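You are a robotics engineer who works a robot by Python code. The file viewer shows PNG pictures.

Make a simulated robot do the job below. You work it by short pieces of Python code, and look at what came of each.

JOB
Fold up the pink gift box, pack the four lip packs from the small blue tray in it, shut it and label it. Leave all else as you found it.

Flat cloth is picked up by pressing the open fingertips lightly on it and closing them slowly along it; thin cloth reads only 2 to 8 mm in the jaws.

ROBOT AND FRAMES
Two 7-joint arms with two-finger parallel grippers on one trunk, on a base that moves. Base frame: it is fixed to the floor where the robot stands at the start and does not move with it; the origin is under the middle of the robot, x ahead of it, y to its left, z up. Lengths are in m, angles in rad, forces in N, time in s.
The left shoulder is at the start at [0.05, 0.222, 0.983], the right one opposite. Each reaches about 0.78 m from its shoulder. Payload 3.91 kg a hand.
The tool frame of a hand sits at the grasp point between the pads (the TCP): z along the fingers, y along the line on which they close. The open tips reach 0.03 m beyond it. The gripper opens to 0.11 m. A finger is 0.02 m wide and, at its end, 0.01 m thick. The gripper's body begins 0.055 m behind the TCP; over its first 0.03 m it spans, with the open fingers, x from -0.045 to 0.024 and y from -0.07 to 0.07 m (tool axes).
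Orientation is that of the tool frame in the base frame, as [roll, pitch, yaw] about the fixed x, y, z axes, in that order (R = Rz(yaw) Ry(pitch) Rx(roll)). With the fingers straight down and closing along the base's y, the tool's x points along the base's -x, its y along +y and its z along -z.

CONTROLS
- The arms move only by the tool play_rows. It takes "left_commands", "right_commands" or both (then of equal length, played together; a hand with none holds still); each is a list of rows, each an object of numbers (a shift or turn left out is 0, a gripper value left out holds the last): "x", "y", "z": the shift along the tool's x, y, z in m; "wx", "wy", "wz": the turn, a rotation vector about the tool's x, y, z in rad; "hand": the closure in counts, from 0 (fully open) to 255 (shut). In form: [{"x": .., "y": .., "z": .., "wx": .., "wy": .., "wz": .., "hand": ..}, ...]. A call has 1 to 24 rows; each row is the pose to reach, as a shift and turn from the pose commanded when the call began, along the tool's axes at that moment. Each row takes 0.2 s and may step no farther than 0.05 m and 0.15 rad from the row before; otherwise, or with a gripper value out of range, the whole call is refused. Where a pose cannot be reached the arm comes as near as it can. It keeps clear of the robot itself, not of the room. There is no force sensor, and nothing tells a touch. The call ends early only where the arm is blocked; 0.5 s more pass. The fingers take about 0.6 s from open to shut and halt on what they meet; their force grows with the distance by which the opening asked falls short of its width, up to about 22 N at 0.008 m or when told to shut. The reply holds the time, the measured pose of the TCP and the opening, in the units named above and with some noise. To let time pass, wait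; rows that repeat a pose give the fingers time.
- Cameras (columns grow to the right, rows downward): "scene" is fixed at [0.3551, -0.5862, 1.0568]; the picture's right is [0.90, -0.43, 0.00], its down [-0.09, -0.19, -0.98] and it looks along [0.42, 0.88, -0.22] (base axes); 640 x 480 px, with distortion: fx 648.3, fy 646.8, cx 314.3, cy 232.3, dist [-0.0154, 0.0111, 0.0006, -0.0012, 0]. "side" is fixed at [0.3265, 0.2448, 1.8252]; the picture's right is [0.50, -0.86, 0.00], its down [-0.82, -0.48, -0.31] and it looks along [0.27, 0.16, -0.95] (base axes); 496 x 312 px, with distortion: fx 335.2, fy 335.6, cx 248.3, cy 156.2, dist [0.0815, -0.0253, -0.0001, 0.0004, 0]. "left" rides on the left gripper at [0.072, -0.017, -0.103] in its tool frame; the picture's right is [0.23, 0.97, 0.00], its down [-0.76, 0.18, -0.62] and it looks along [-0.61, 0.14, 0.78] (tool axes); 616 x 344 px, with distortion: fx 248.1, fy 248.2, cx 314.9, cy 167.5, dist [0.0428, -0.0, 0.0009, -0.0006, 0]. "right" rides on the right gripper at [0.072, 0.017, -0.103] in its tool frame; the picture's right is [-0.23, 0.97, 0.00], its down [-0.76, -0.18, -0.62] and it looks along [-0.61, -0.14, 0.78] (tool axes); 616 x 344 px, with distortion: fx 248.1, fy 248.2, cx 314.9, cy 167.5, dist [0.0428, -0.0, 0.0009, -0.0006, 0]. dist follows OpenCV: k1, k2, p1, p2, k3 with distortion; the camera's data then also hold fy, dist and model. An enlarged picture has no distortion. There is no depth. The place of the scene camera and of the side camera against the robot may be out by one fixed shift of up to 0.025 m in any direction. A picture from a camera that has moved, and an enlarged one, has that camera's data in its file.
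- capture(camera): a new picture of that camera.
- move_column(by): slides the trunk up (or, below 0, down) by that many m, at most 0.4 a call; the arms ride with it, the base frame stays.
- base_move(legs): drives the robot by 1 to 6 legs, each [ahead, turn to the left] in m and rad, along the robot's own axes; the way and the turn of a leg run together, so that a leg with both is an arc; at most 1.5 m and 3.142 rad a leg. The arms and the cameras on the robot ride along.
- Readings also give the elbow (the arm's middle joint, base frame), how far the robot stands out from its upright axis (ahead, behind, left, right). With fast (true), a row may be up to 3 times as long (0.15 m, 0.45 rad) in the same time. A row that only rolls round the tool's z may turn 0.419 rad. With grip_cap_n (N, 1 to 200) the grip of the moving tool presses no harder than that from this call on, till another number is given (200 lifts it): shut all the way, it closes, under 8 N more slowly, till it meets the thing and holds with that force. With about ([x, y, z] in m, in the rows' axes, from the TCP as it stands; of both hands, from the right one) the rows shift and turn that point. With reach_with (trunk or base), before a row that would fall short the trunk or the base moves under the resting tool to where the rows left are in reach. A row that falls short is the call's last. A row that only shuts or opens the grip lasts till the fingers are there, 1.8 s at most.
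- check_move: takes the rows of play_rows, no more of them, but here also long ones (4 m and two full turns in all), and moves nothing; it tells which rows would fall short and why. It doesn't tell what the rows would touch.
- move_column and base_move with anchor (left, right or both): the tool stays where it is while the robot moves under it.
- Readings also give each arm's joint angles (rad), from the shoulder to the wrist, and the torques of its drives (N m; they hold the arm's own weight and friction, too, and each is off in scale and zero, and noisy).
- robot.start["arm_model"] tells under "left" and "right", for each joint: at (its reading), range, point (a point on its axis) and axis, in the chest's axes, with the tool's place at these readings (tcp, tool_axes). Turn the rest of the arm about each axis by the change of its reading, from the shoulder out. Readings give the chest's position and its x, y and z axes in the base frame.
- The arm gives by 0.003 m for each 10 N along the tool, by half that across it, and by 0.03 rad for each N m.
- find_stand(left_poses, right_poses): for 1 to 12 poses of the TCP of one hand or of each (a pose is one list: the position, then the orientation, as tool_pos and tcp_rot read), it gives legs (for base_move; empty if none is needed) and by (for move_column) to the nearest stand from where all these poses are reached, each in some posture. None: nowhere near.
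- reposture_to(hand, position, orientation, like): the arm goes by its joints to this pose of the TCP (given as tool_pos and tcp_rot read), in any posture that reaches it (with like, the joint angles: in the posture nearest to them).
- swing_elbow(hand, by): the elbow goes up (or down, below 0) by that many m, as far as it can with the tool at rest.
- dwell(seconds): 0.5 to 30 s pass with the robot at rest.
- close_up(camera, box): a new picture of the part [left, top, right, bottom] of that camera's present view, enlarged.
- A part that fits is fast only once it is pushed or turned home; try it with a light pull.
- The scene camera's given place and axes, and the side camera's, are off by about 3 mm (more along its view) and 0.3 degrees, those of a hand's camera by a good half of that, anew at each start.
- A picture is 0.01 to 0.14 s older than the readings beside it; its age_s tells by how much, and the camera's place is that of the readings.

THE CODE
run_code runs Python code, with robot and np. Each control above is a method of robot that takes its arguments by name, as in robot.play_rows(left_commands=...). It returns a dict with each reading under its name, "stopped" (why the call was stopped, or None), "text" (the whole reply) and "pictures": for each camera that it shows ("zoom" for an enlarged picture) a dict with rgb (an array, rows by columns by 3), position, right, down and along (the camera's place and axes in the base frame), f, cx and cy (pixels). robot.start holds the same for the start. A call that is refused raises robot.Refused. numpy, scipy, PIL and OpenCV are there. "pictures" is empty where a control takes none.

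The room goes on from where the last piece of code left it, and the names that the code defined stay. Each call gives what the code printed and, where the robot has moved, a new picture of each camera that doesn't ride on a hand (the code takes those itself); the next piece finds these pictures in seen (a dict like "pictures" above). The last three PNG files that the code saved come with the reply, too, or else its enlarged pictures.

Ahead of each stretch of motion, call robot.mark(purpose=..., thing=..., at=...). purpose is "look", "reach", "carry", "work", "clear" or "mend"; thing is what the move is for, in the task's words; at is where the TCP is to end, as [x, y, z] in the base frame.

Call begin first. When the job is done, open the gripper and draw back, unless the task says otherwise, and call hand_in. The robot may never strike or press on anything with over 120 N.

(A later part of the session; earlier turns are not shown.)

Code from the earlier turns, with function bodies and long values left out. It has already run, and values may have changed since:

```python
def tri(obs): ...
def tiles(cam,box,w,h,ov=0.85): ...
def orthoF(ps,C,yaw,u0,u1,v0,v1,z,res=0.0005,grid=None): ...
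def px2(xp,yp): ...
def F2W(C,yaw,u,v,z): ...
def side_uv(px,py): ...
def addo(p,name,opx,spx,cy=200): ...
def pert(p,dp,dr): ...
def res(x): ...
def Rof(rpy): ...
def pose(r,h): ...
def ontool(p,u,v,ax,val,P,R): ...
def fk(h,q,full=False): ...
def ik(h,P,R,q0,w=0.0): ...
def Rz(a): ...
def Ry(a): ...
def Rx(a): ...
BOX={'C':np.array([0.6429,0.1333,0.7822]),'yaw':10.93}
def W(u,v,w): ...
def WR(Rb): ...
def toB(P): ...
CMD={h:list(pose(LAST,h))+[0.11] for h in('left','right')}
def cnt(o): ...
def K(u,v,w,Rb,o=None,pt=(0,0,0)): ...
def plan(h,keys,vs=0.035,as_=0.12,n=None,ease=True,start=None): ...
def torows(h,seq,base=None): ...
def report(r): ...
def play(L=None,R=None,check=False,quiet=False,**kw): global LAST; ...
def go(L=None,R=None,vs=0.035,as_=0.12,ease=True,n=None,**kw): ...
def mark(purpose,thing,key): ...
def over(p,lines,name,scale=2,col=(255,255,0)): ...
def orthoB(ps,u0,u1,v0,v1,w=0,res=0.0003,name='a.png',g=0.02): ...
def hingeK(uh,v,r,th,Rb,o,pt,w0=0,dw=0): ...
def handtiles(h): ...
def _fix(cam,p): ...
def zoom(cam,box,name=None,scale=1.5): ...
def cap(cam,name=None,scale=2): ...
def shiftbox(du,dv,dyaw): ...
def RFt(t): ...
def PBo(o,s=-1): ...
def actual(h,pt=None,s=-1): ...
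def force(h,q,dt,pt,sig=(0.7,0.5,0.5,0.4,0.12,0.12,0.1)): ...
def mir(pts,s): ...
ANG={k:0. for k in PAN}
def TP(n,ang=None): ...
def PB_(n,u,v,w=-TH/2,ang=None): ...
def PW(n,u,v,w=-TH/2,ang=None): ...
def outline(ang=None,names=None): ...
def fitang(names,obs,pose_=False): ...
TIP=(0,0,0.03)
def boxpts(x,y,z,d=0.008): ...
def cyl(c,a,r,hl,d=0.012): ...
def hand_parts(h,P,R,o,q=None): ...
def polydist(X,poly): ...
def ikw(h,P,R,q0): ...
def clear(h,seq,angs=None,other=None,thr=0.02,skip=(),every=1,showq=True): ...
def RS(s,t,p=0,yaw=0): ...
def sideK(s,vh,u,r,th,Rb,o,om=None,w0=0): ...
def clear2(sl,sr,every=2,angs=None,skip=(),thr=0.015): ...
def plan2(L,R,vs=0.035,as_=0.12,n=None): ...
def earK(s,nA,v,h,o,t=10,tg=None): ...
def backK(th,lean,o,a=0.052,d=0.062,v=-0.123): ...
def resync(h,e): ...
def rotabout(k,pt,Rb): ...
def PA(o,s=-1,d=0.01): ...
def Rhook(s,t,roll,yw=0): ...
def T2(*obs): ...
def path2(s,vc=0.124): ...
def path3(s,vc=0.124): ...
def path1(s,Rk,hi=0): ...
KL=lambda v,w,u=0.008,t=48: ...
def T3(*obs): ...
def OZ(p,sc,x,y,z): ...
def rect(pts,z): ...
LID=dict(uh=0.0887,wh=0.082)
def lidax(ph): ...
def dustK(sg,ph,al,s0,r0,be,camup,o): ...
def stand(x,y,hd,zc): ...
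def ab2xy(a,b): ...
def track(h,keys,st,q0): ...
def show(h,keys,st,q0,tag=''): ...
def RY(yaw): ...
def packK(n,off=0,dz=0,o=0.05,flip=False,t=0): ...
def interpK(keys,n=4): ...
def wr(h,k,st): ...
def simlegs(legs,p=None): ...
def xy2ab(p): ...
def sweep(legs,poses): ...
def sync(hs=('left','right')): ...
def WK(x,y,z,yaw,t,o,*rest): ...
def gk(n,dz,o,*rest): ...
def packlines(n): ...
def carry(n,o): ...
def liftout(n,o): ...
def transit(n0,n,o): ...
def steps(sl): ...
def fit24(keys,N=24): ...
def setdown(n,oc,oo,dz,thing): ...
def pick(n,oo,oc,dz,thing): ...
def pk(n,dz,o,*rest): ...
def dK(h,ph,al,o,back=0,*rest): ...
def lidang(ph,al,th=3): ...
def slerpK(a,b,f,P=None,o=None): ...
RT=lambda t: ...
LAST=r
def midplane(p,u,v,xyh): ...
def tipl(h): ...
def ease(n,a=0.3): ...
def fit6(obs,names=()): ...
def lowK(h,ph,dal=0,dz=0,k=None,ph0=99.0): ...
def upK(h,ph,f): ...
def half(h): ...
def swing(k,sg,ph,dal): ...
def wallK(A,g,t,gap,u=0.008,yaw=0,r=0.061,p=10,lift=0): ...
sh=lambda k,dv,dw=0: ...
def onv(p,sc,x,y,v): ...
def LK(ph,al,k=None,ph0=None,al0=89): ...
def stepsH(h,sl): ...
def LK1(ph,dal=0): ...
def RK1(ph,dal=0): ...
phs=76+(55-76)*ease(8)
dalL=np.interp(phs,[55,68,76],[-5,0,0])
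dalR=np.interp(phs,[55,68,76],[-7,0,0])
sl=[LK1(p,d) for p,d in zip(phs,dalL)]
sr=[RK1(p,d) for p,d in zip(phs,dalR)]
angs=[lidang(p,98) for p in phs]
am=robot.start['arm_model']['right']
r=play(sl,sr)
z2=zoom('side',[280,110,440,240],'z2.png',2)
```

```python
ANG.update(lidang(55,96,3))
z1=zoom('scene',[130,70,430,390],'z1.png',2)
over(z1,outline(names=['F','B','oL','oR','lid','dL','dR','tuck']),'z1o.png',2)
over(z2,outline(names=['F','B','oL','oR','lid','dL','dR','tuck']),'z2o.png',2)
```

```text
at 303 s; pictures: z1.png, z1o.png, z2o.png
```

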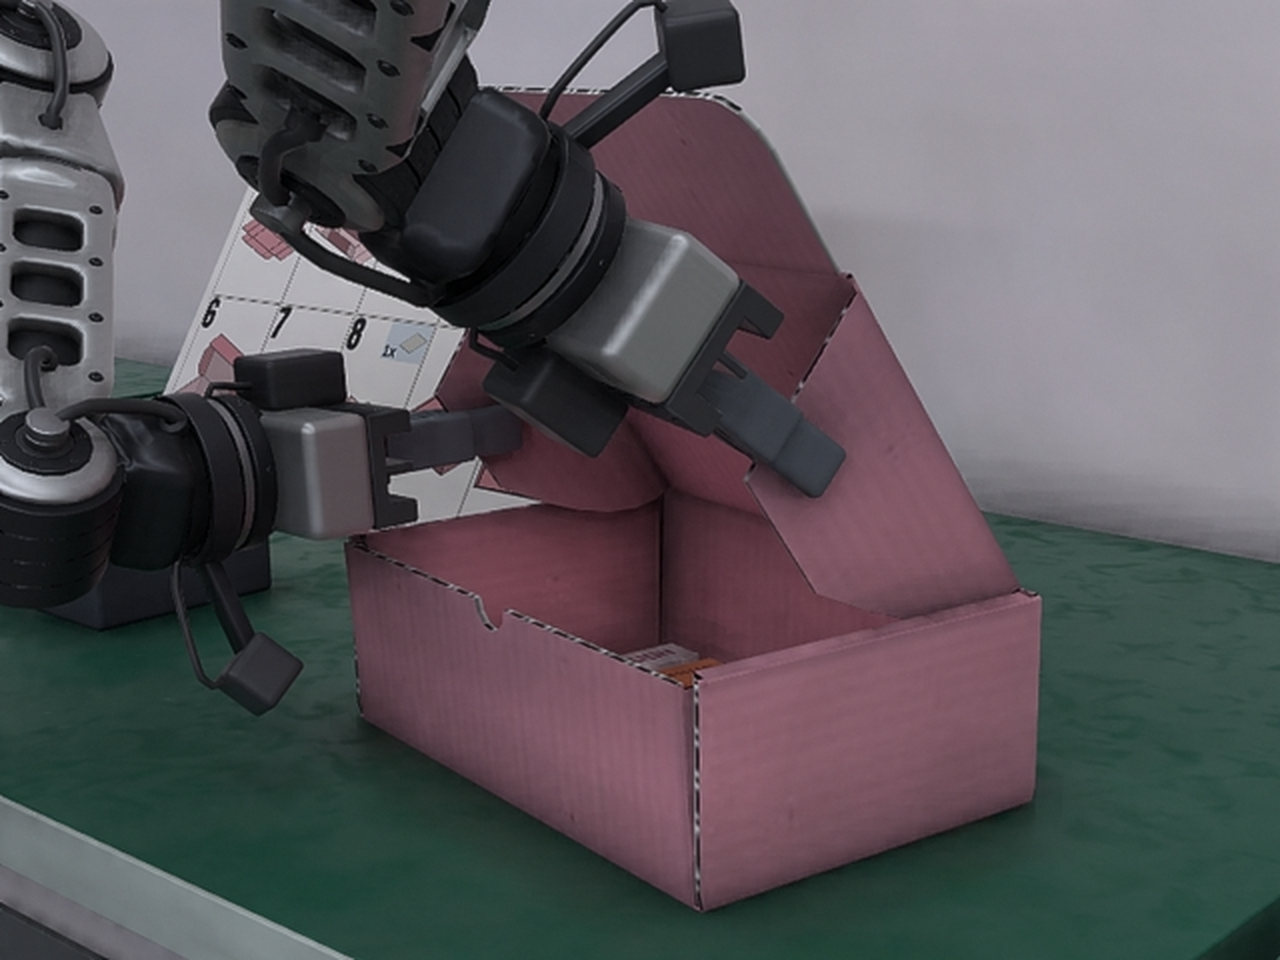

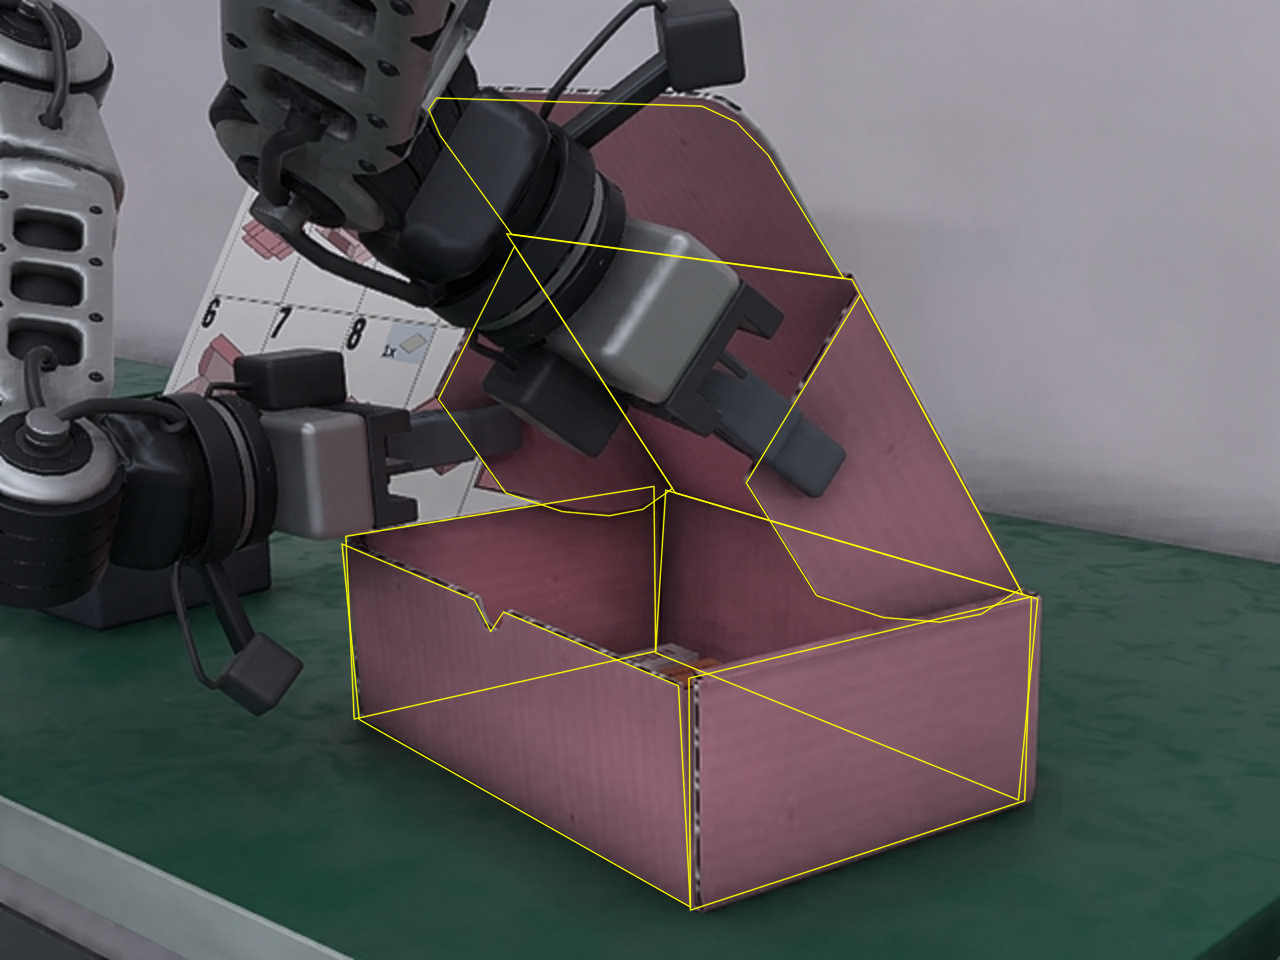

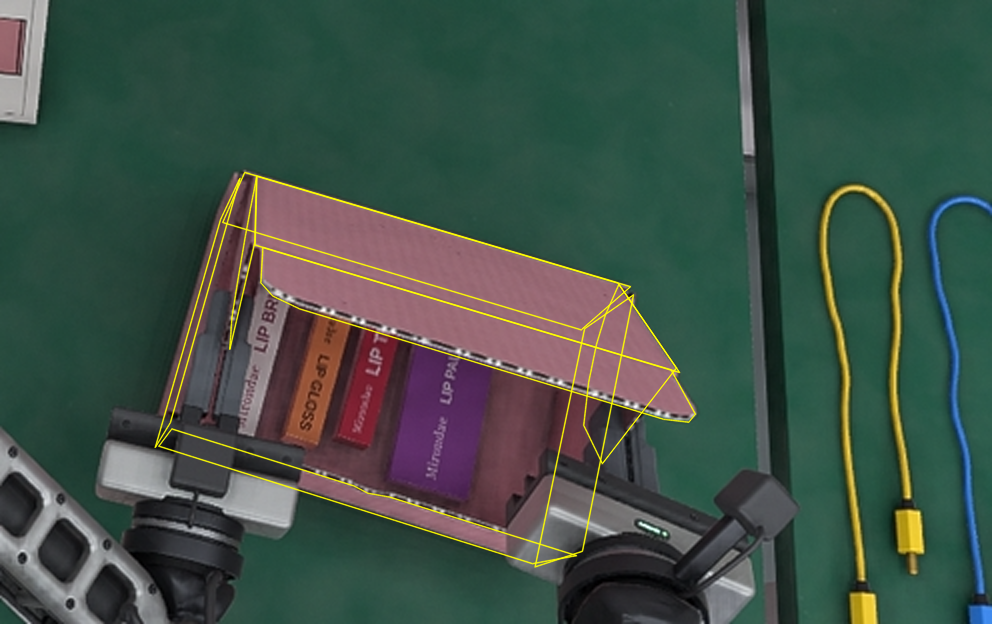

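```python
ANG.update(lidang(55,93,0))
kc=tuple(CMD['right']); tip0=toB(kc[0]+kc[1]@np.array(TIP)); zb=Rz(BOX['yaw']).T@kc[1][:,2]; print(tip0,zb)
def tuckK(ph,th,r,o,t=0,gap=0,v=0.0,LH=None):
    "front finger's tip on the tuck's outer face at r"
    LH=LH or LID; S,D=lidax(ph); a=np.radians(th); T=S*np.cos(a)+D*np.sin(a); n=S*np.sin(a)-D*np.cos(a)
    C=np.array([LH['uh'],v,LH['wh']])+S*0.161
    A=C+T*r+n*(0.0014+gap); Rb=RT(t); y=Rb[:,1]*np.sign(Rb[0,1])   # y: from the front finger to the rear one
    A=A+n*max(0,0.008*(y@n))     # outer corner touches first
    return K(*(A+y*o/2),Rb,o,TIP)
kS=tuckK(55,0,0.060,0.07,0,0.012)
print(toB(kS[0]+kS[1]@np.array(TIP)))
k1=(kc[0]-kc[1][:,2]*0.040+Rz(BOX['yaw'])@np.array([0,-0.004,0.004]),rotabout(kc,tip0,Ry(6))[1],0.018)
k1=K(*(tip0-zb*0.040+np.array([0,-0.003,0.001])),Ry(5)@Rz(BOX['yaw']).T@kc[1],0.018,TIP)
keys=[(*k1,0.02),slerpK(kc,kS,0.12,(-0.060,-0.165,0.185),0.018),slerpK(kc,kS,0.45,(-0.045,-0.175,0.255),0.03),slerpK(kc,kS,0.8,(-0.005,-0.10,0.298),0.06),slerpK(kc,kS,0.97,(0.008,-0.02,0.292),0.07),(*kS,0.02)]
sr=[(kc[0],kc[1],0.018)]+plan('right',keys,0.035,0.12,start=(kc[0],kc[1],0.018))
print(len(sr),stepsH('right',sr))
clear2([tuple(CMD['left'])],sr,every=1,skip=('dL',))
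q=np.array(LAST['right_joint angles'])
for s in sr[::2]:
    q,e,er=ikw('right',s[0],s[1],q); print(q.round(2),round(e,4),round(er,3))
r=robot.check_move(right_commands=torows('right',sr[:24])[0]); print(r['text'])
```

```text
[-0.013  -0.1095  0.1425] [ 0.7968 -0.0332 -0.6033]
[ 0.0132 -0.      0.2733]
23 (np.float64(0.03), 0.12)
0 [ 1.71 -1.98  2.2 ] [2.32 1.09 1.74] r.fingers-dR 3
1 [ 1.71 -1.98  2.2 ] [2.37 1.12 1.69] r.fingers-dR 2
2 [ 1.71 -1.98  2.2 ] [2.41 1.14 1.64] 
3 [ 1.71 -1.98  2.2 ] [2.43 1.14 1.59] 
4 [ 1.71 -1.98  2.2 ] [2.44 1.05 1.35] 
5 [ 1.71 -1.98  2.2 ] [2.42 0.95 1.01] 
6 [ 1.71 -1.98  2.2 ] [2.4  0.93 0.81] 
7 [ 1.71 -1.98  2.2 ] [2.36 0.95 0.6 ] 
8 [ 1.71 -1.98  2.2 ] [2.29 1.01 0.4 ] 
9 [ 1.71 -1.98  2.2 ] [2.21 1.08 0.22] 
10 [ 1.71 -1.98  2.2 ] [2.12 1.15 0.07] 
11 [ 1.71 -1.98  2.2 ] [ 2.04  1.22 -0.07] 
12 [ 1.71 -1.98  2.2 ] [ 1.96  1.28 -0.19] 
13 [ 1.71 -1.98  2.2 ] [ 1.87  1.34 -0.29] 
14 [ 1.71 -1.98  2.2 ] [ 1.78  1.39 -0.38] 
15 [ 1.71 -1.98  2.2 ] [ 1.7   1.44 -0.46] 
16 [ 1.71 -1.98  2.2 ] [ 1.63  1.48 -0.53] 
17 [ 1.71 -1.98  2.2 ] [ 1.58  1.52 -0.59] 
18 [ 1.71 -1.98  2.2 ] [ 1.51  1.56 -0.65] 
19 [ 1.71 -1.98  2.2 ] [ 1.43  1.59 -0.7 ] 
20 [ 1.71 -1.98  2.2 ] [ 1.38  1.61 -0.73] 
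21 [ 1.71 -1.98  2.2 ] [ 1.35  1.62 -0.75] 
22 [ 1.71 -1.98  2.2 ] [ 1.33  1.6  -0.76] 
[ 1.79  1.12 -2.16  2.32 -2.78  1.09  1.74] 0.0 0.0
[ 1.88  1.17 -2.14  2.41 -2.59  1.14  1.64] 0.0 0.0
[ 1.96  1.38 -2.14  2.44 -2.48  1.05  1.35] 0.0 0.0
[ 2.02  1.58 -2.07  2.4  -2.22  0.93  0.81] 0.0 0.0
[ 2.1   1.55 -2.    2.29 -1.87  1.01  0.4 ] 0.0 0.0
[ 2.16  1.44 -1.94  2.12 -1.59  1.16  0.07] 0.0 0.0
[ 2.18  1.3  -1.9   1.96 -1.42  1.29 -0.19] 0.0 0.0
[ 2.17  1.09 -1.87  1.78 -1.3   1.39 -0.38] 0.0 0.0
[ 2.14  0.9  -1.85  1.63 -1.23  1.49 -0.53] 0.0 0.0
[ 2.1   0.7  -1.84  1.51 -1.18  1.57 -0.64] 0.0 0.0
[ 2.07  0.52 -1.83  1.38 -1.15  1.62 -0.73] 0.0 0.0
[ 2.02  0.44 -1.84  1.33 -1.16  1.61 -0.76] 0.0 0.0
every row is in reach
at 303 s; pictures: scene, side
```

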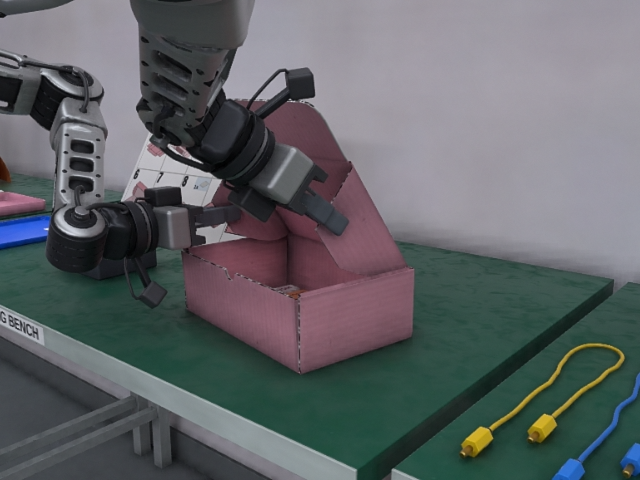

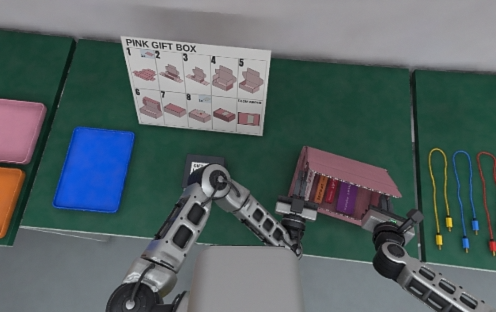

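```python
mark('reach','tuck flap of the lid',sr[-1])
r=play(None,sr)
z1=zoom('scene',[130,70,430,390],'z1.png',2)
over(z1,outline(names=['F','B','oL','oR','lid','dL','dR','tuck'])+tipl('right'),'z1o.png',2)
pr=cap('right','pr.png',2)
over(pr,outline(names=['F','B','oL','oR','lid','tuck'])+tipl('right'),'pro.png',2)
```

```text
t 308.1 stopped None chest z 1.139
L box [-0.0347  0.1122  0.1248] err_mm [-2.1  0.9 -2.1] rot_err [ 0.012  0.004 -0.009] grip 0.0025 q [ 1.32 -0.02 -2.17  1.72 -0.16 -1.98  2.2 ] tq [12.2 -1.3  5.   0.6 -1.3 -0.4  0.2]
R box [ 0.0135 -0.0024  0.3066] err_mm [ 0.2 -2.4  3.3] rot_err [-0.002  0.006  0.002] grip 0.0703 q [ 2.05  0.44 -1.88  1.32 -1.13  1.6  -0.78] tq [ 9.7  0.9  5.4 -2.5 -0.2 -0.  -0.1]
at 308 s; pictures: scene, side, z1o.png, pr.png, pro.png
```

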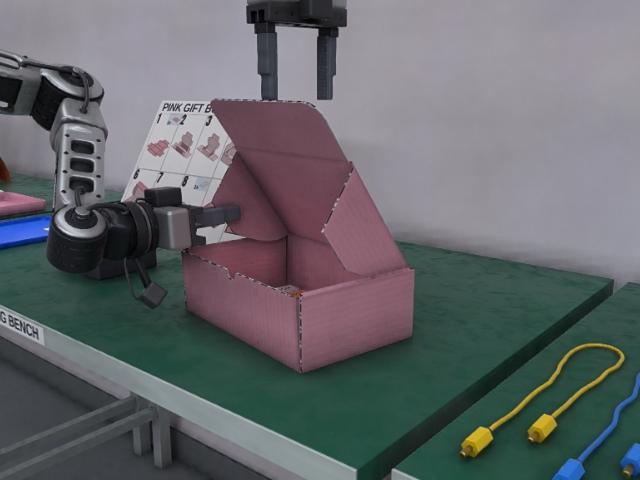

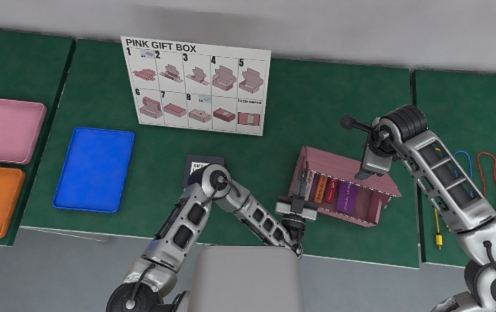

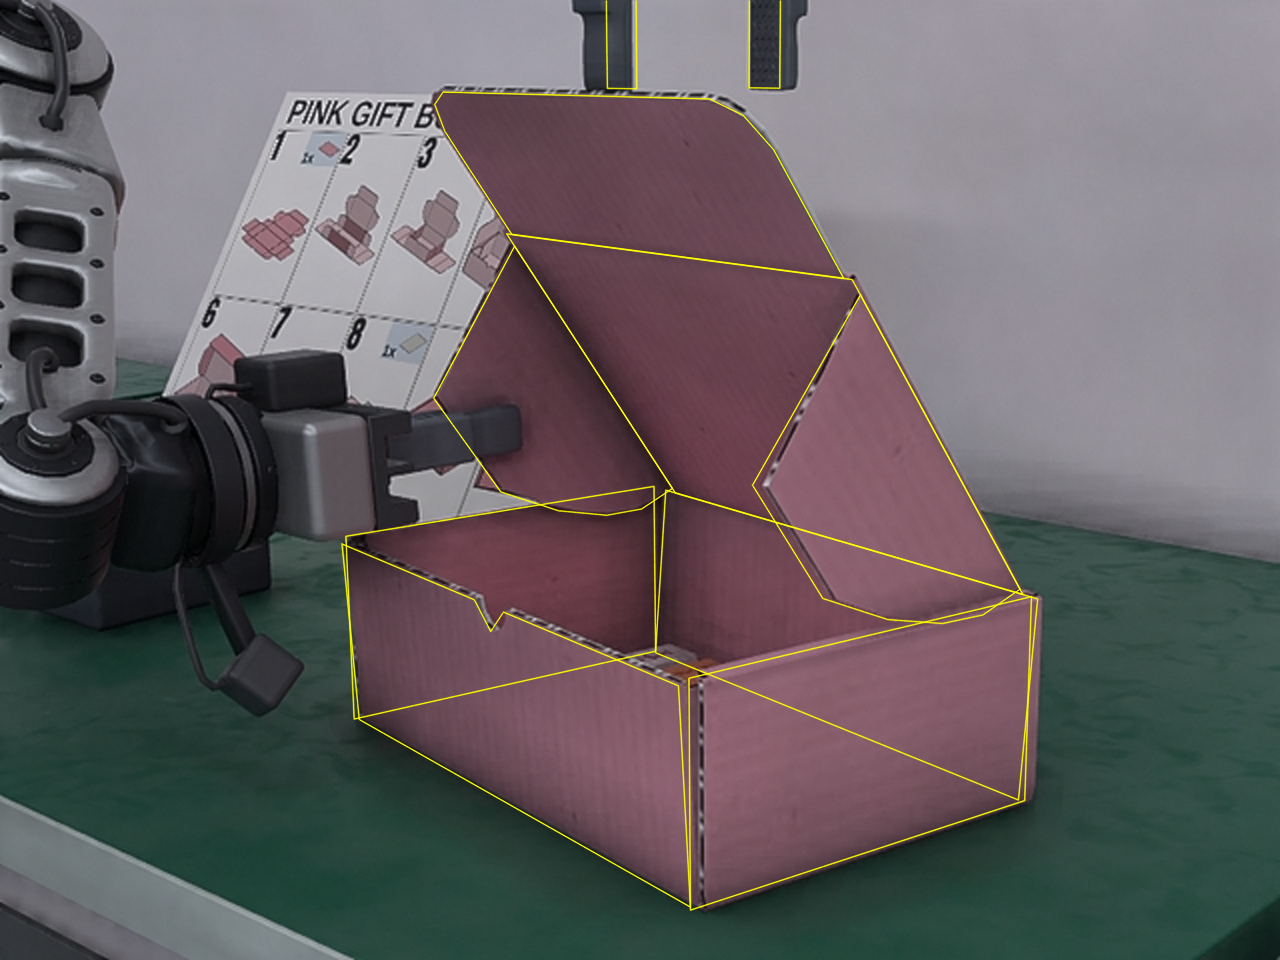

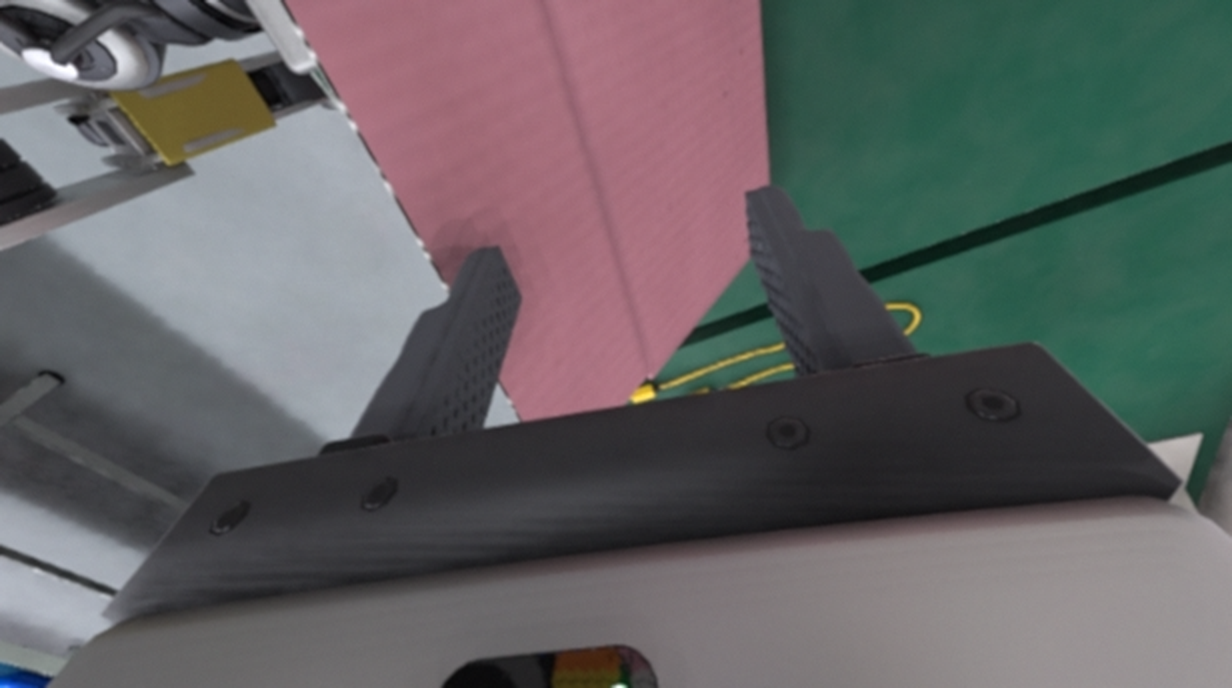

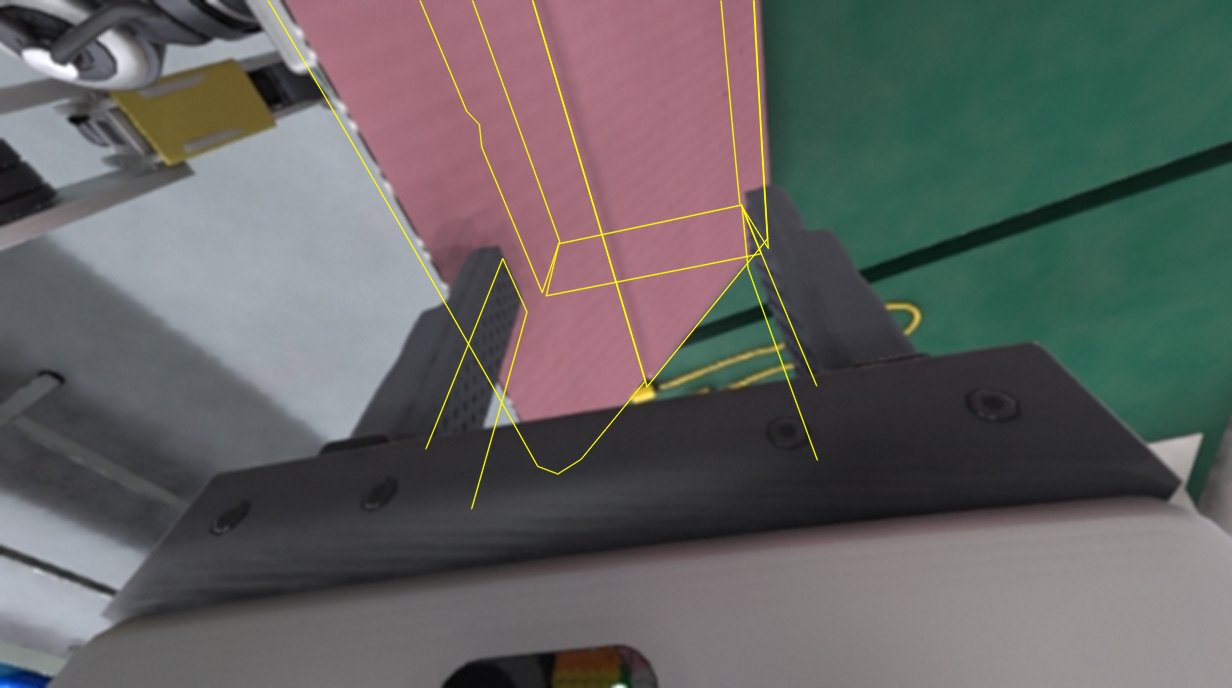

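```python
ths=np.linspace(0,75,11)[1:]
keys=[tuckK(55,0,0.058,0.07,0,0.0)]+[tuckK(55-min(1,th/25)*1.0,th,np.interp(th,[0,55,75],[0.058,0.049,0.049]),0.07,0,-0.002*min(1,th/20)) for th in ths]
sr=plan('right',keys,0.009,0.1)
print(len(sr),stepsH('right',sr))
mark('work','tuck flap of the lid',sr[-1])
r=play(None,sr)
ANG.update(lidang(55,93,75))
z1=zoom('scene',[130,70,430,390],'z1.png',2)
over(z1,outline(names=['F','B','oL','oR','lid','dL','dR','tuck'])+tipl('right'),'z1o.png',2)
pr=cap('right','pr.png',2)
```

```text
13 (np.float64(0.008), 0.0)
t 311.1 stopped None chest z 1.139
L box [-0.0347  0.1125  0.1255] err_mm [-2.1  1.2 -1.4] rot_err [ 0.01   0.005 -0.008] grip 0.0025 q [ 1.32 -0.02 -2.17  1.72 -0.16 -1.98  2.19] tq [13.6 -1.3  5.2  1.  -1.6 -0.4  0.3]
R box [-0.0175 -0.0018  0.2256] err_mm [-1.  -1.8  2.7] rot_err [0.001 0.014 0.004] grip 0.0715 q [ 1.96  0.53 -1.93  1.58 -1.23  1.43 -0.64] tq [ 8.4  1.   4.8 -3.5 -0.8 -0.6 -0.3]
at 311 s; pictures: scene, side, z1.png, z1o.png, pr.png
```

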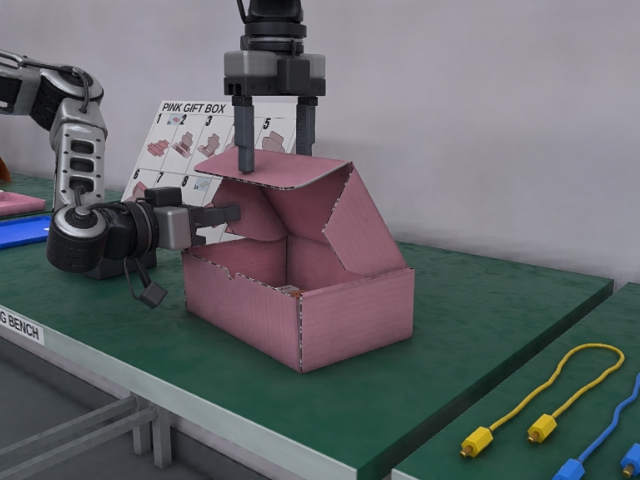

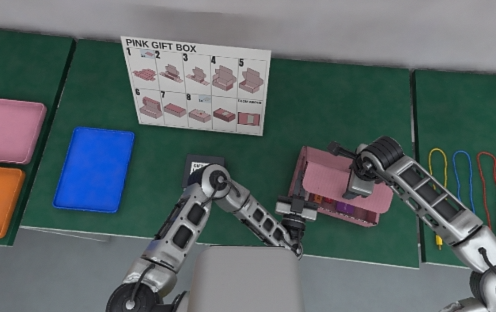

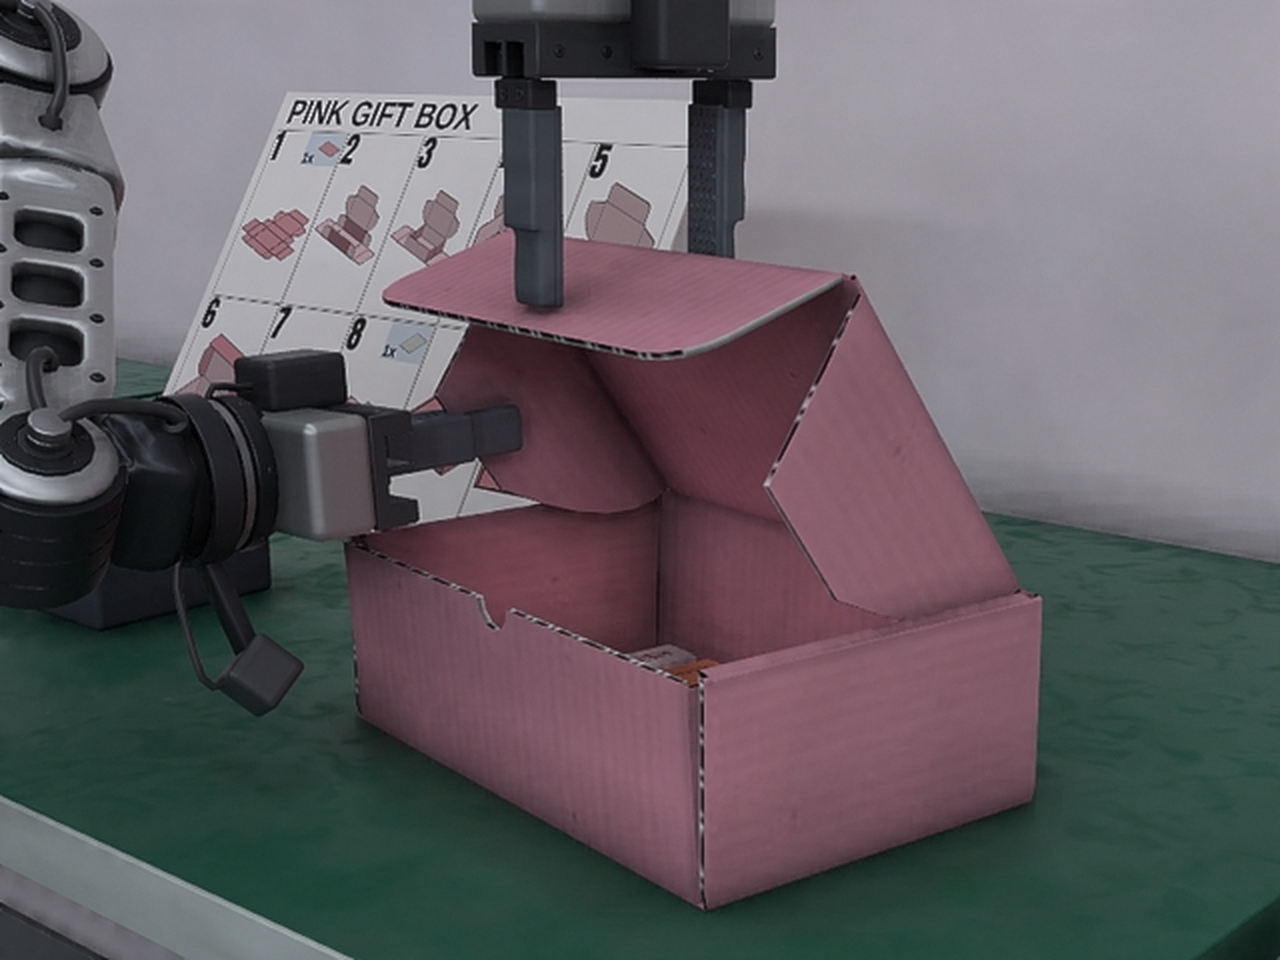

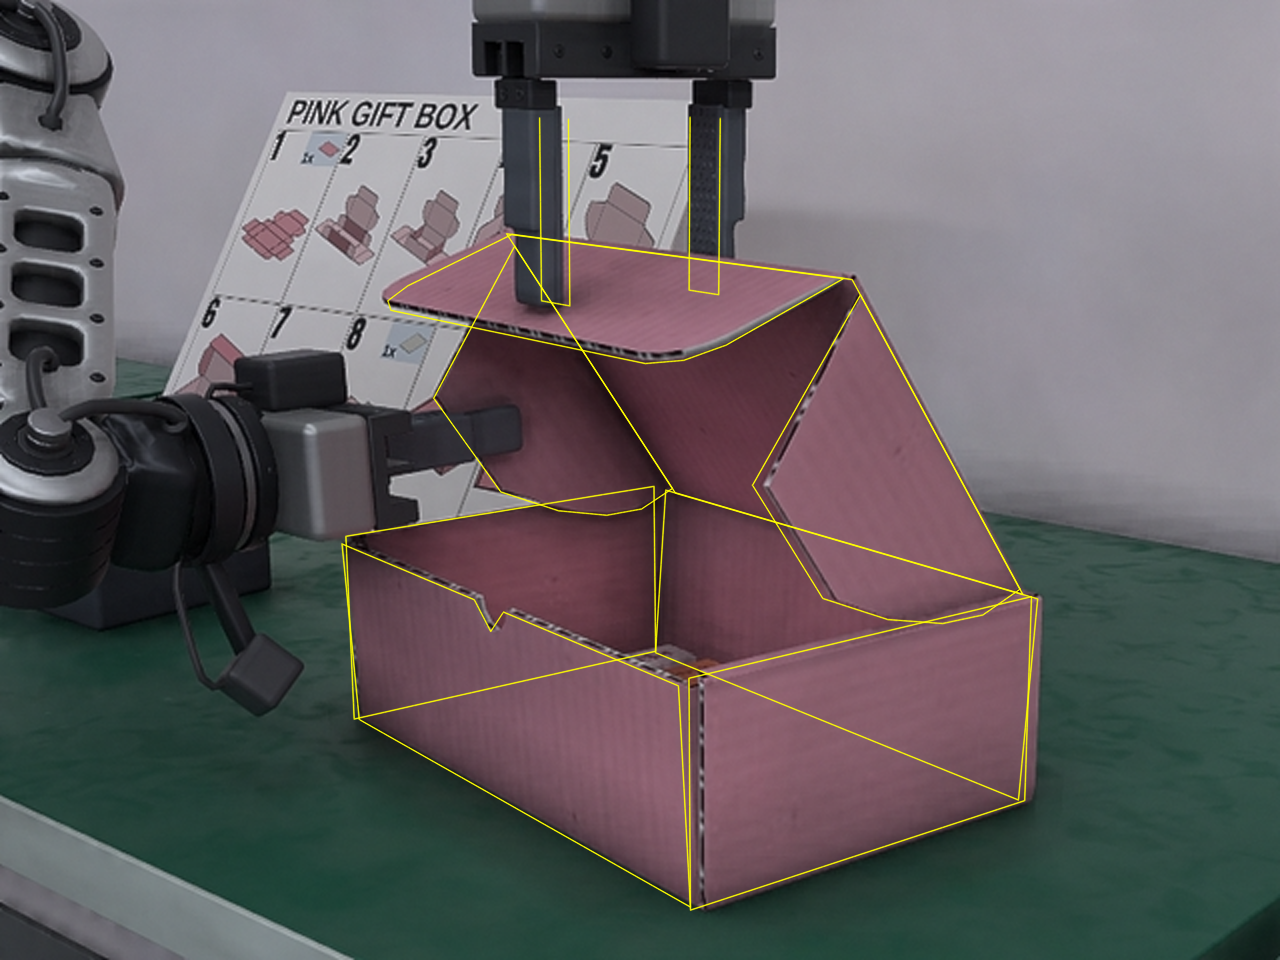

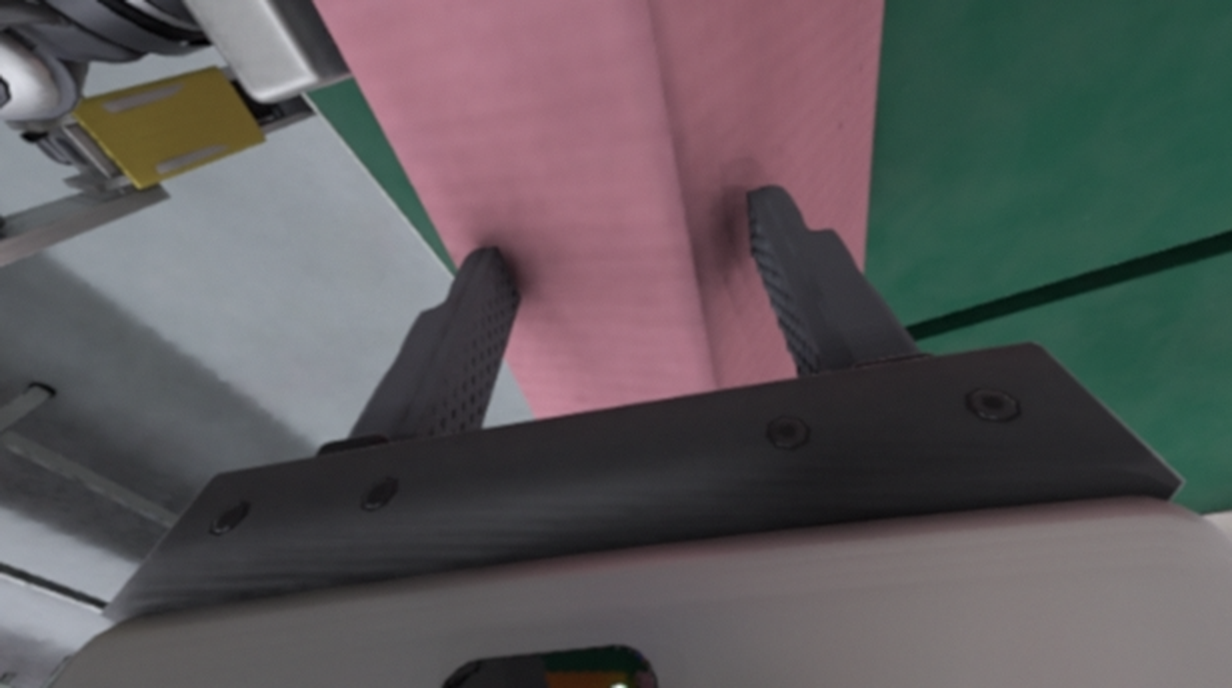

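```python
tab=[(82,0.048,0.07),(89,0.0475,0.07),(96,0.047,0.066),(102,0.047,0.061),(107,0.047,0.055),(108,0.047,0.055)]
sr=[tuckK(54.5,th,rr,o,0,-0.003) for th,rr,o in tab]
print(stepsH('right',sr),[toB(s[0]+s[1]@np.array(TIP)).round(4) for s in sr])
mark('work','tuck flap of the lid',sr[-1])
r=play(None,sr)
ANG.update(lidang(55,93,106))
z1=zoom('scene',[130,70,430,390],'z1.png',2)
over(z1,outline(names=['F','B','oL','oR','lid','dL','dR','tuck'])+tipl('right'),'z1o.png',2)
pr=cap('right','pr.png',2)
```

```text
(np.float64(0.007), 0.0) [array([-0.0117, -0.    ,  0.1883]), array([-0.0081,  0.    ,  0.1836]), array([-0.006 ,  0.    ,  0.1795]), array([-0.0049,  0.    ,  0.1761]), array([-0.0047,  0.    ,  0.1736]), array([-0.004 ,  0.    ,  0.1731])]
t 312.5 stopped None chest z 1.142
L box [-0.0337  0.1124  0.1254] err_mm [-1.1  1.1 -1.5] rot_err [ 0.013 -0.004 -0.001] grip 0.0025 q [ 1.31 -0.03 -2.18  1.7  -0.16 -1.98  2.2 ] tq [14.8 -2.9  6.1  1.2 -2.5 -0.5  0.4]
R box [-0.0037 -0.0033  0.2111] err_mm [ 0.3 -3.3  8. ] rot_err [ 0.001 -0.007  0.002] grip 0.0566 q [ 1.93  0.51 -1.95  1.53 -1.25  1.38 -0.66] tq [ 4.6 -1.   2.4 -0.9 -0.  -0.5  0.1]
at 313 s; pictures: scene, side, z1.png, z1o.png, pr.png
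```

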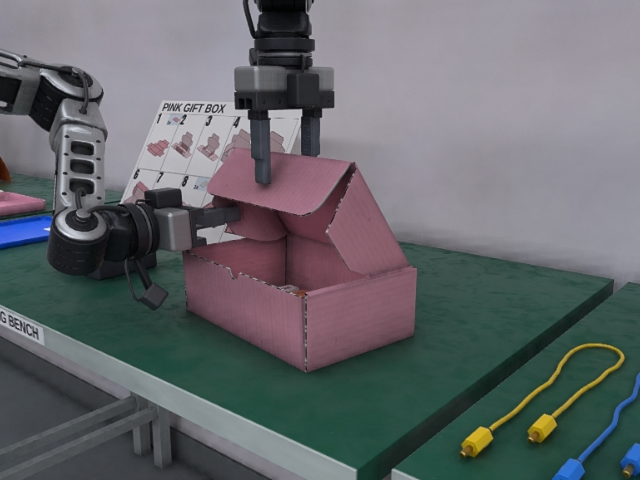

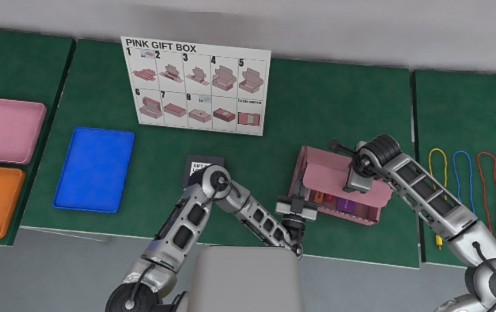

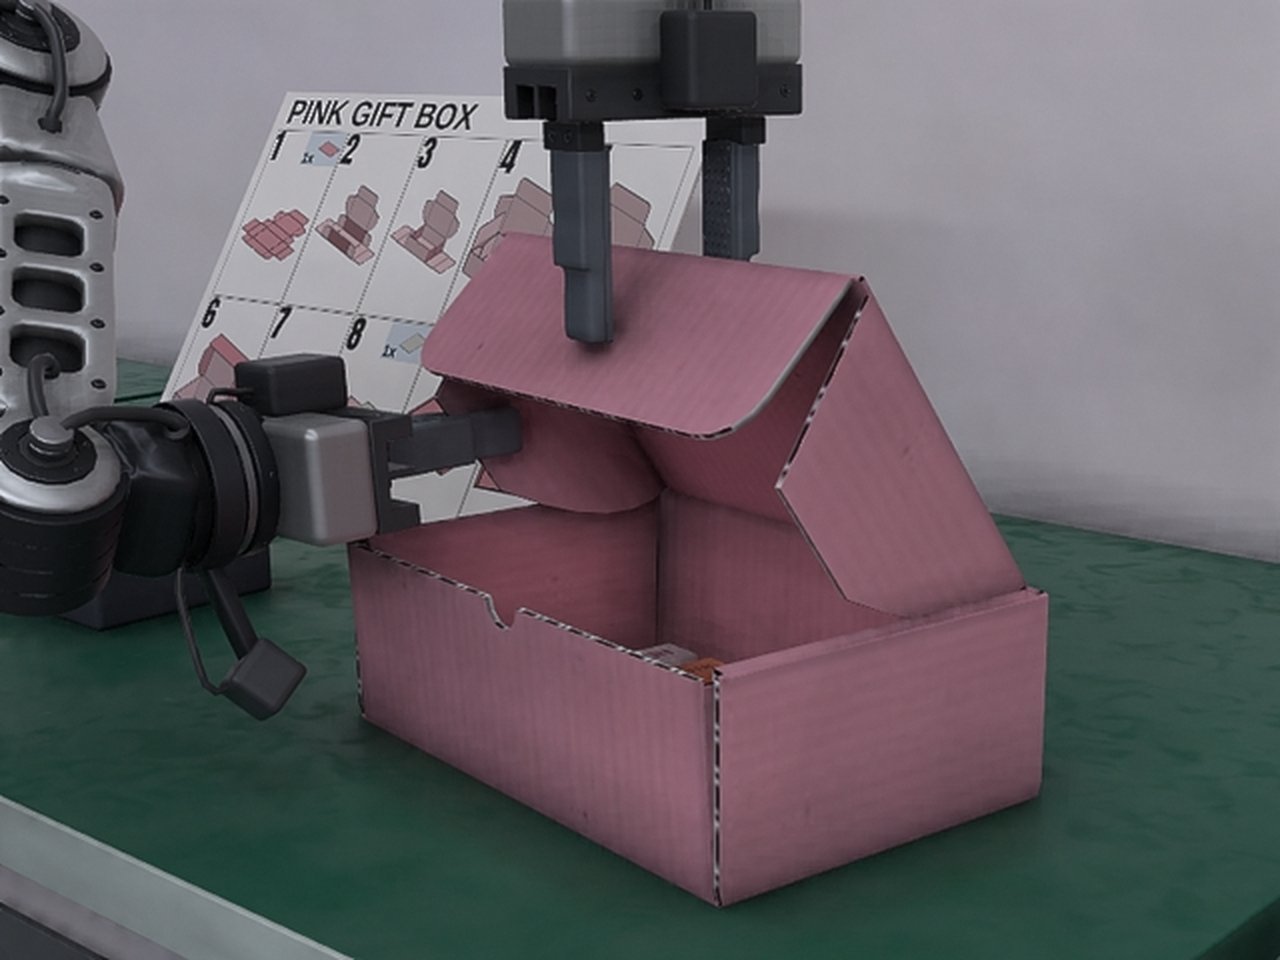

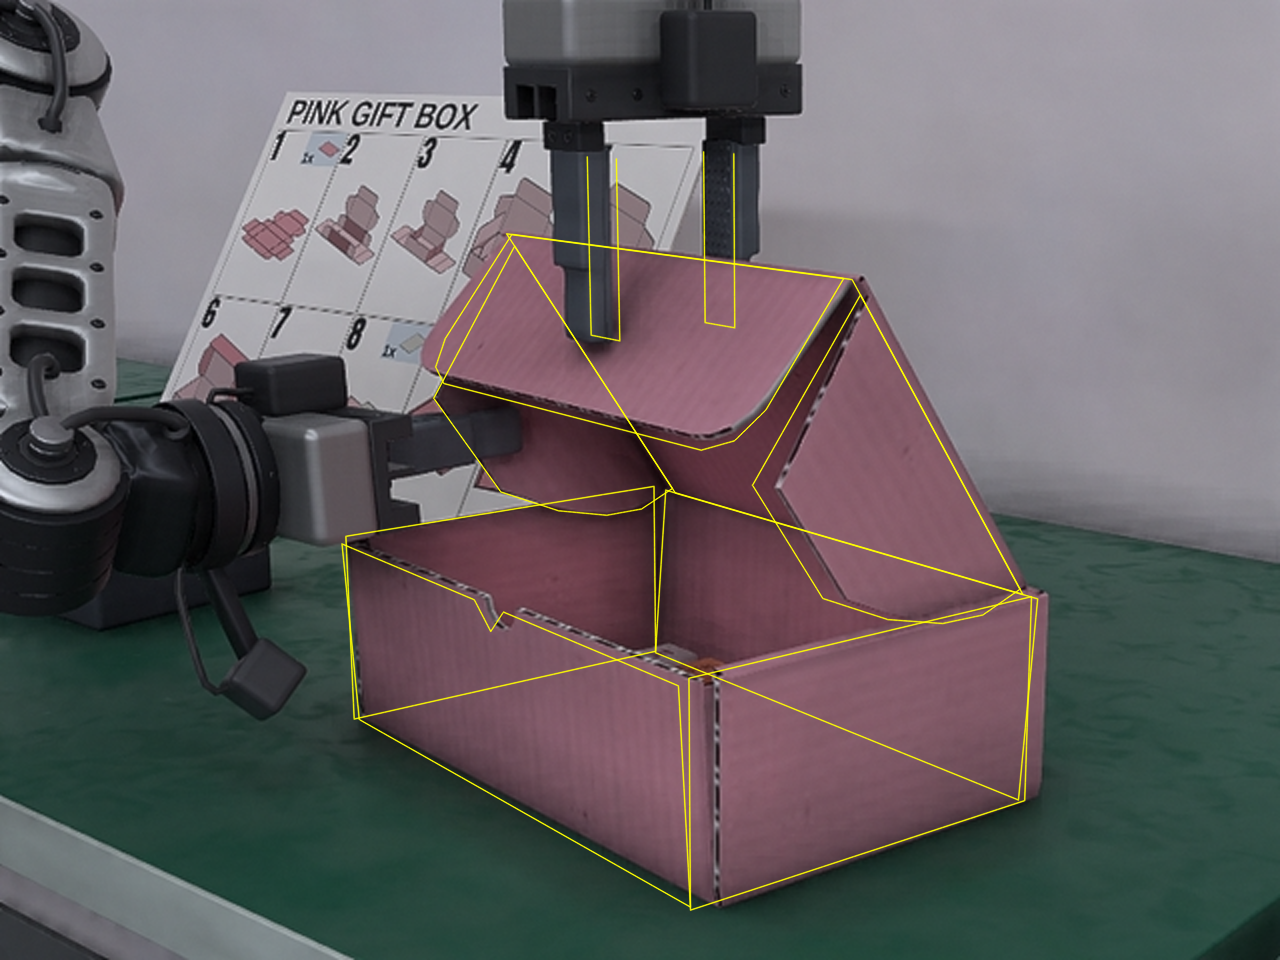

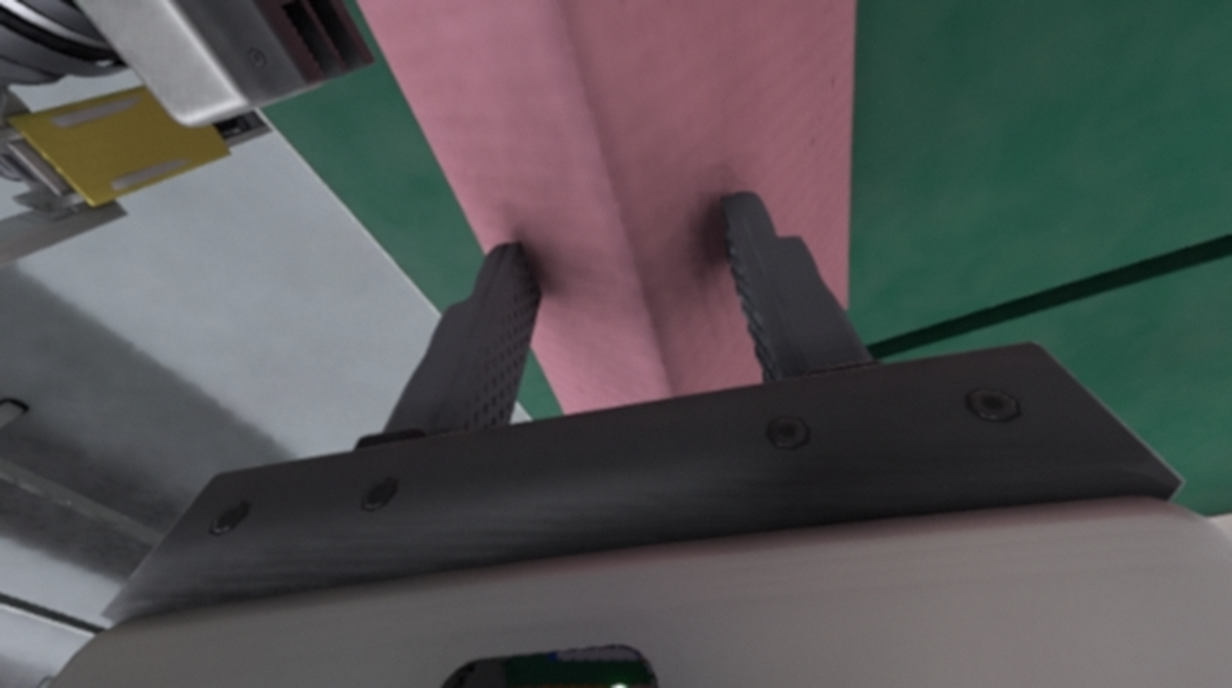

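```python
z2=zoom('side',[280,110,440,240],'z2.png',2)
obs=[(z1,2,718,671,'oR',-0.083,-0.2115),(z1,2,719,903,'oR',-0.083,-0.127),(z1,2,1044,591,'oR',0.083,-0.2115),(z1,2,1039,795,'oR',0.083,-0.127),
(z1,2,350,543,'F',-0.1635,0.125),(z1,2,704,679,'F',-0.1635,-0.125),(z1,2,505,627,'F',-0.153,0),(z1,2,363,718,'oL',-0.083,0.127),
(z1,2,862,277,'lid',0.324,-0.117),(z1,2,503,234,'lid',0.324,0.117),(z1,2,712,435,'tuck',0.4005,-0.092),(z1,2,440,376,'tuck',0.4005,0.092)]
x,a=fit6(obs,('lid','tuck','F'))
LAB=dict(c=np.mean([(0.4983,0.5432),(0.5293,0.4739),(0.4251,0.4271),(0.394,0.4964)],0),yaw=24.2,z=0.855)
def labK(d,side,dz,yaw,pitch,o,camleft=True):
    "tips d inside the label's front edge; closing vertical"
    a=np.radians(LAB['yaw']); e=np.array([np.cos(a),np.sin(a),0]); l=np.array([-e[1],e[0],0])
    P=np.r_[LAB['c'],LAB['z']]+e*(d-0.057)+l*side+[0,0,dz]
    R=Rz(LAB['yaw']+yaw)@Ry(pitch)@(np.c_[[0,1,0],[0,0,1],[1,0,0]] if camleft else np.c_[[0,-1,0],[0,0,-1],[1,0,0]])
    return (P-R@np.array(TIP),R,o)
q0=np.array(LAST['left_joint angles'])
kc=tuple(CMD['left']); tip0=toB(kc[0]+kc[1]@np.array(TIP)); print(tip0,(Rz(BOX['yaw']).T@kc[1]).round(2))
for cl in(True,False):
  for yaw in(0,-20,-40,-60,-90):
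    k=labK(0.018,0,0,yaw,0,0.03,cl)
    s=plan('left',[(kc[0]-kc[1][:,2]*0.09+[0,0,0.0],kc[1],0.02),k],0.03,0.1); q=q0.copy(); em=0
    for p in s: q,e,er=ikw('left',p[0],p[1],q); em=max(em,e)
    print(cl,yaw,len(s),q.round(2),round(e,4),round(er,3),round(em,3))
print({k:v for k,v in LAST.items() if k not in('text','pictures')})
```

```text
du dv dw mm [ 4.8 -2.2  1.2] rot uvw deg [-0.26  0.03  1.62] {'lid': np.float64(40.7), 'tuck': np.float64(100.8), 'F': np.float64(86.7)} res mm [-1.  -0.1 -0.8 -0.1  0.4 -1.3 -0.2 -1.7 -0.7  0.2  0.3 -0.2  0.5  0.5 -0.9  0.5  2.5 -0.1  1.9  0.3 -1.3  1.5 -0.6  0.3]
[-0.0027  0.1139  0.1274] [[ 0.02 -0.09  1.  ]
 [-0.07  0.99  0.09]
 [-1.   -0.07  0.02]]
True 0 23 [ 0.59  0.96 -1.98  2.22 -1.16 -1.91  0.42] 0.0 0.0 0.0
True -20 24 [ 0.95  1.13 -2.42  2.21 -1.33 -1.65  0.67] 0.0 0.0 0.0
True -40 24 [ 1.18  1.33 -2.57  2.1  -1.67 -1.26  0.99] 0.0 0.0 0.0
True -60 26 [ 1.34  1.42 -2.57  1.93 -2.15 -1.07  1.45] 0.0 0.0 0.0
True -90 28 [ 1.45  1.24 -2.57  1.58 -2.64 -1.29  1.95] 0.0 0.0 0.0
False 0 22 [-0.84 -0.4   0.13  2.22 -0.63  0.27  2.02] 0.0001 0.001 0.01
False -20 22 [-0.84 -0.07  0.25  2.21 -0.98  0.41  2.65] 0.0 0.0 0.009
False -40 23 [-0.83  0.37  0.26  2.1  -0.7   0.54  2.66] 0.0 0.0 0.0
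False -60 24 [-0.73  0.65  0.25  1.93 -0.6   0.83  2.73] 0.0 0.0 0.0
False -90 28 [-0.32  0.91 -0.03  1.58 -0.58  1.32  2.79] 0.0 0.0 0.0
{'stopped': None, 'time_s': 312.5, 'left_tool_pos': [0.5996, 0.2277, 0.9079], 'left_tcp_rot': [-1.218, 1.508, -0.917], 'left_grip_width': 0.0025, 'left_joint angles': [1.309, -0.03, -2.176, 1.705, -0.162, -1.979, 2.199], 'left_joint torques': [14.82, -2.94, 6.12, 1.2, -2.48, -0.52, 0.36], 'left_elbow': [0.4377, 0.4177, 1.055], 'right_tool_pos': [0.6537, 0.1212, 0.9936], 'right_tcp_rot': [3.135, -0.001, 1.789], 'right_grip_width': 0.0566, 'right_joint angles': [1.927, 0.506, -1.953, 1.532, -1.253, 1.384, -0.661], 'right_joint torques': [4.63, -1.0, 2.41, -0.91, -0.02, -0.49, 0.11], 'right_elbow': [0.5153, -0.1259, 1.2315], "right joints allow a turn about the tool's z of": [3.84, -2.269], 'trunk travel left (down, up)': [-0.382, 0.1], 'robot x, y, heading': [0.1488, 0.1623, 0.185], 'stands out': [0.546, 0.293, 0.293, 0.421], 'chest position': [0.148, 0.1606, 1.142], 'chest axes': [[0.9822, 0.1877, 0.0005], [-0.1877, 0.9822, -0.0002], [-0.0005, 0.0001, 1.0]]}
at 313 s; pictures: z2.png
```

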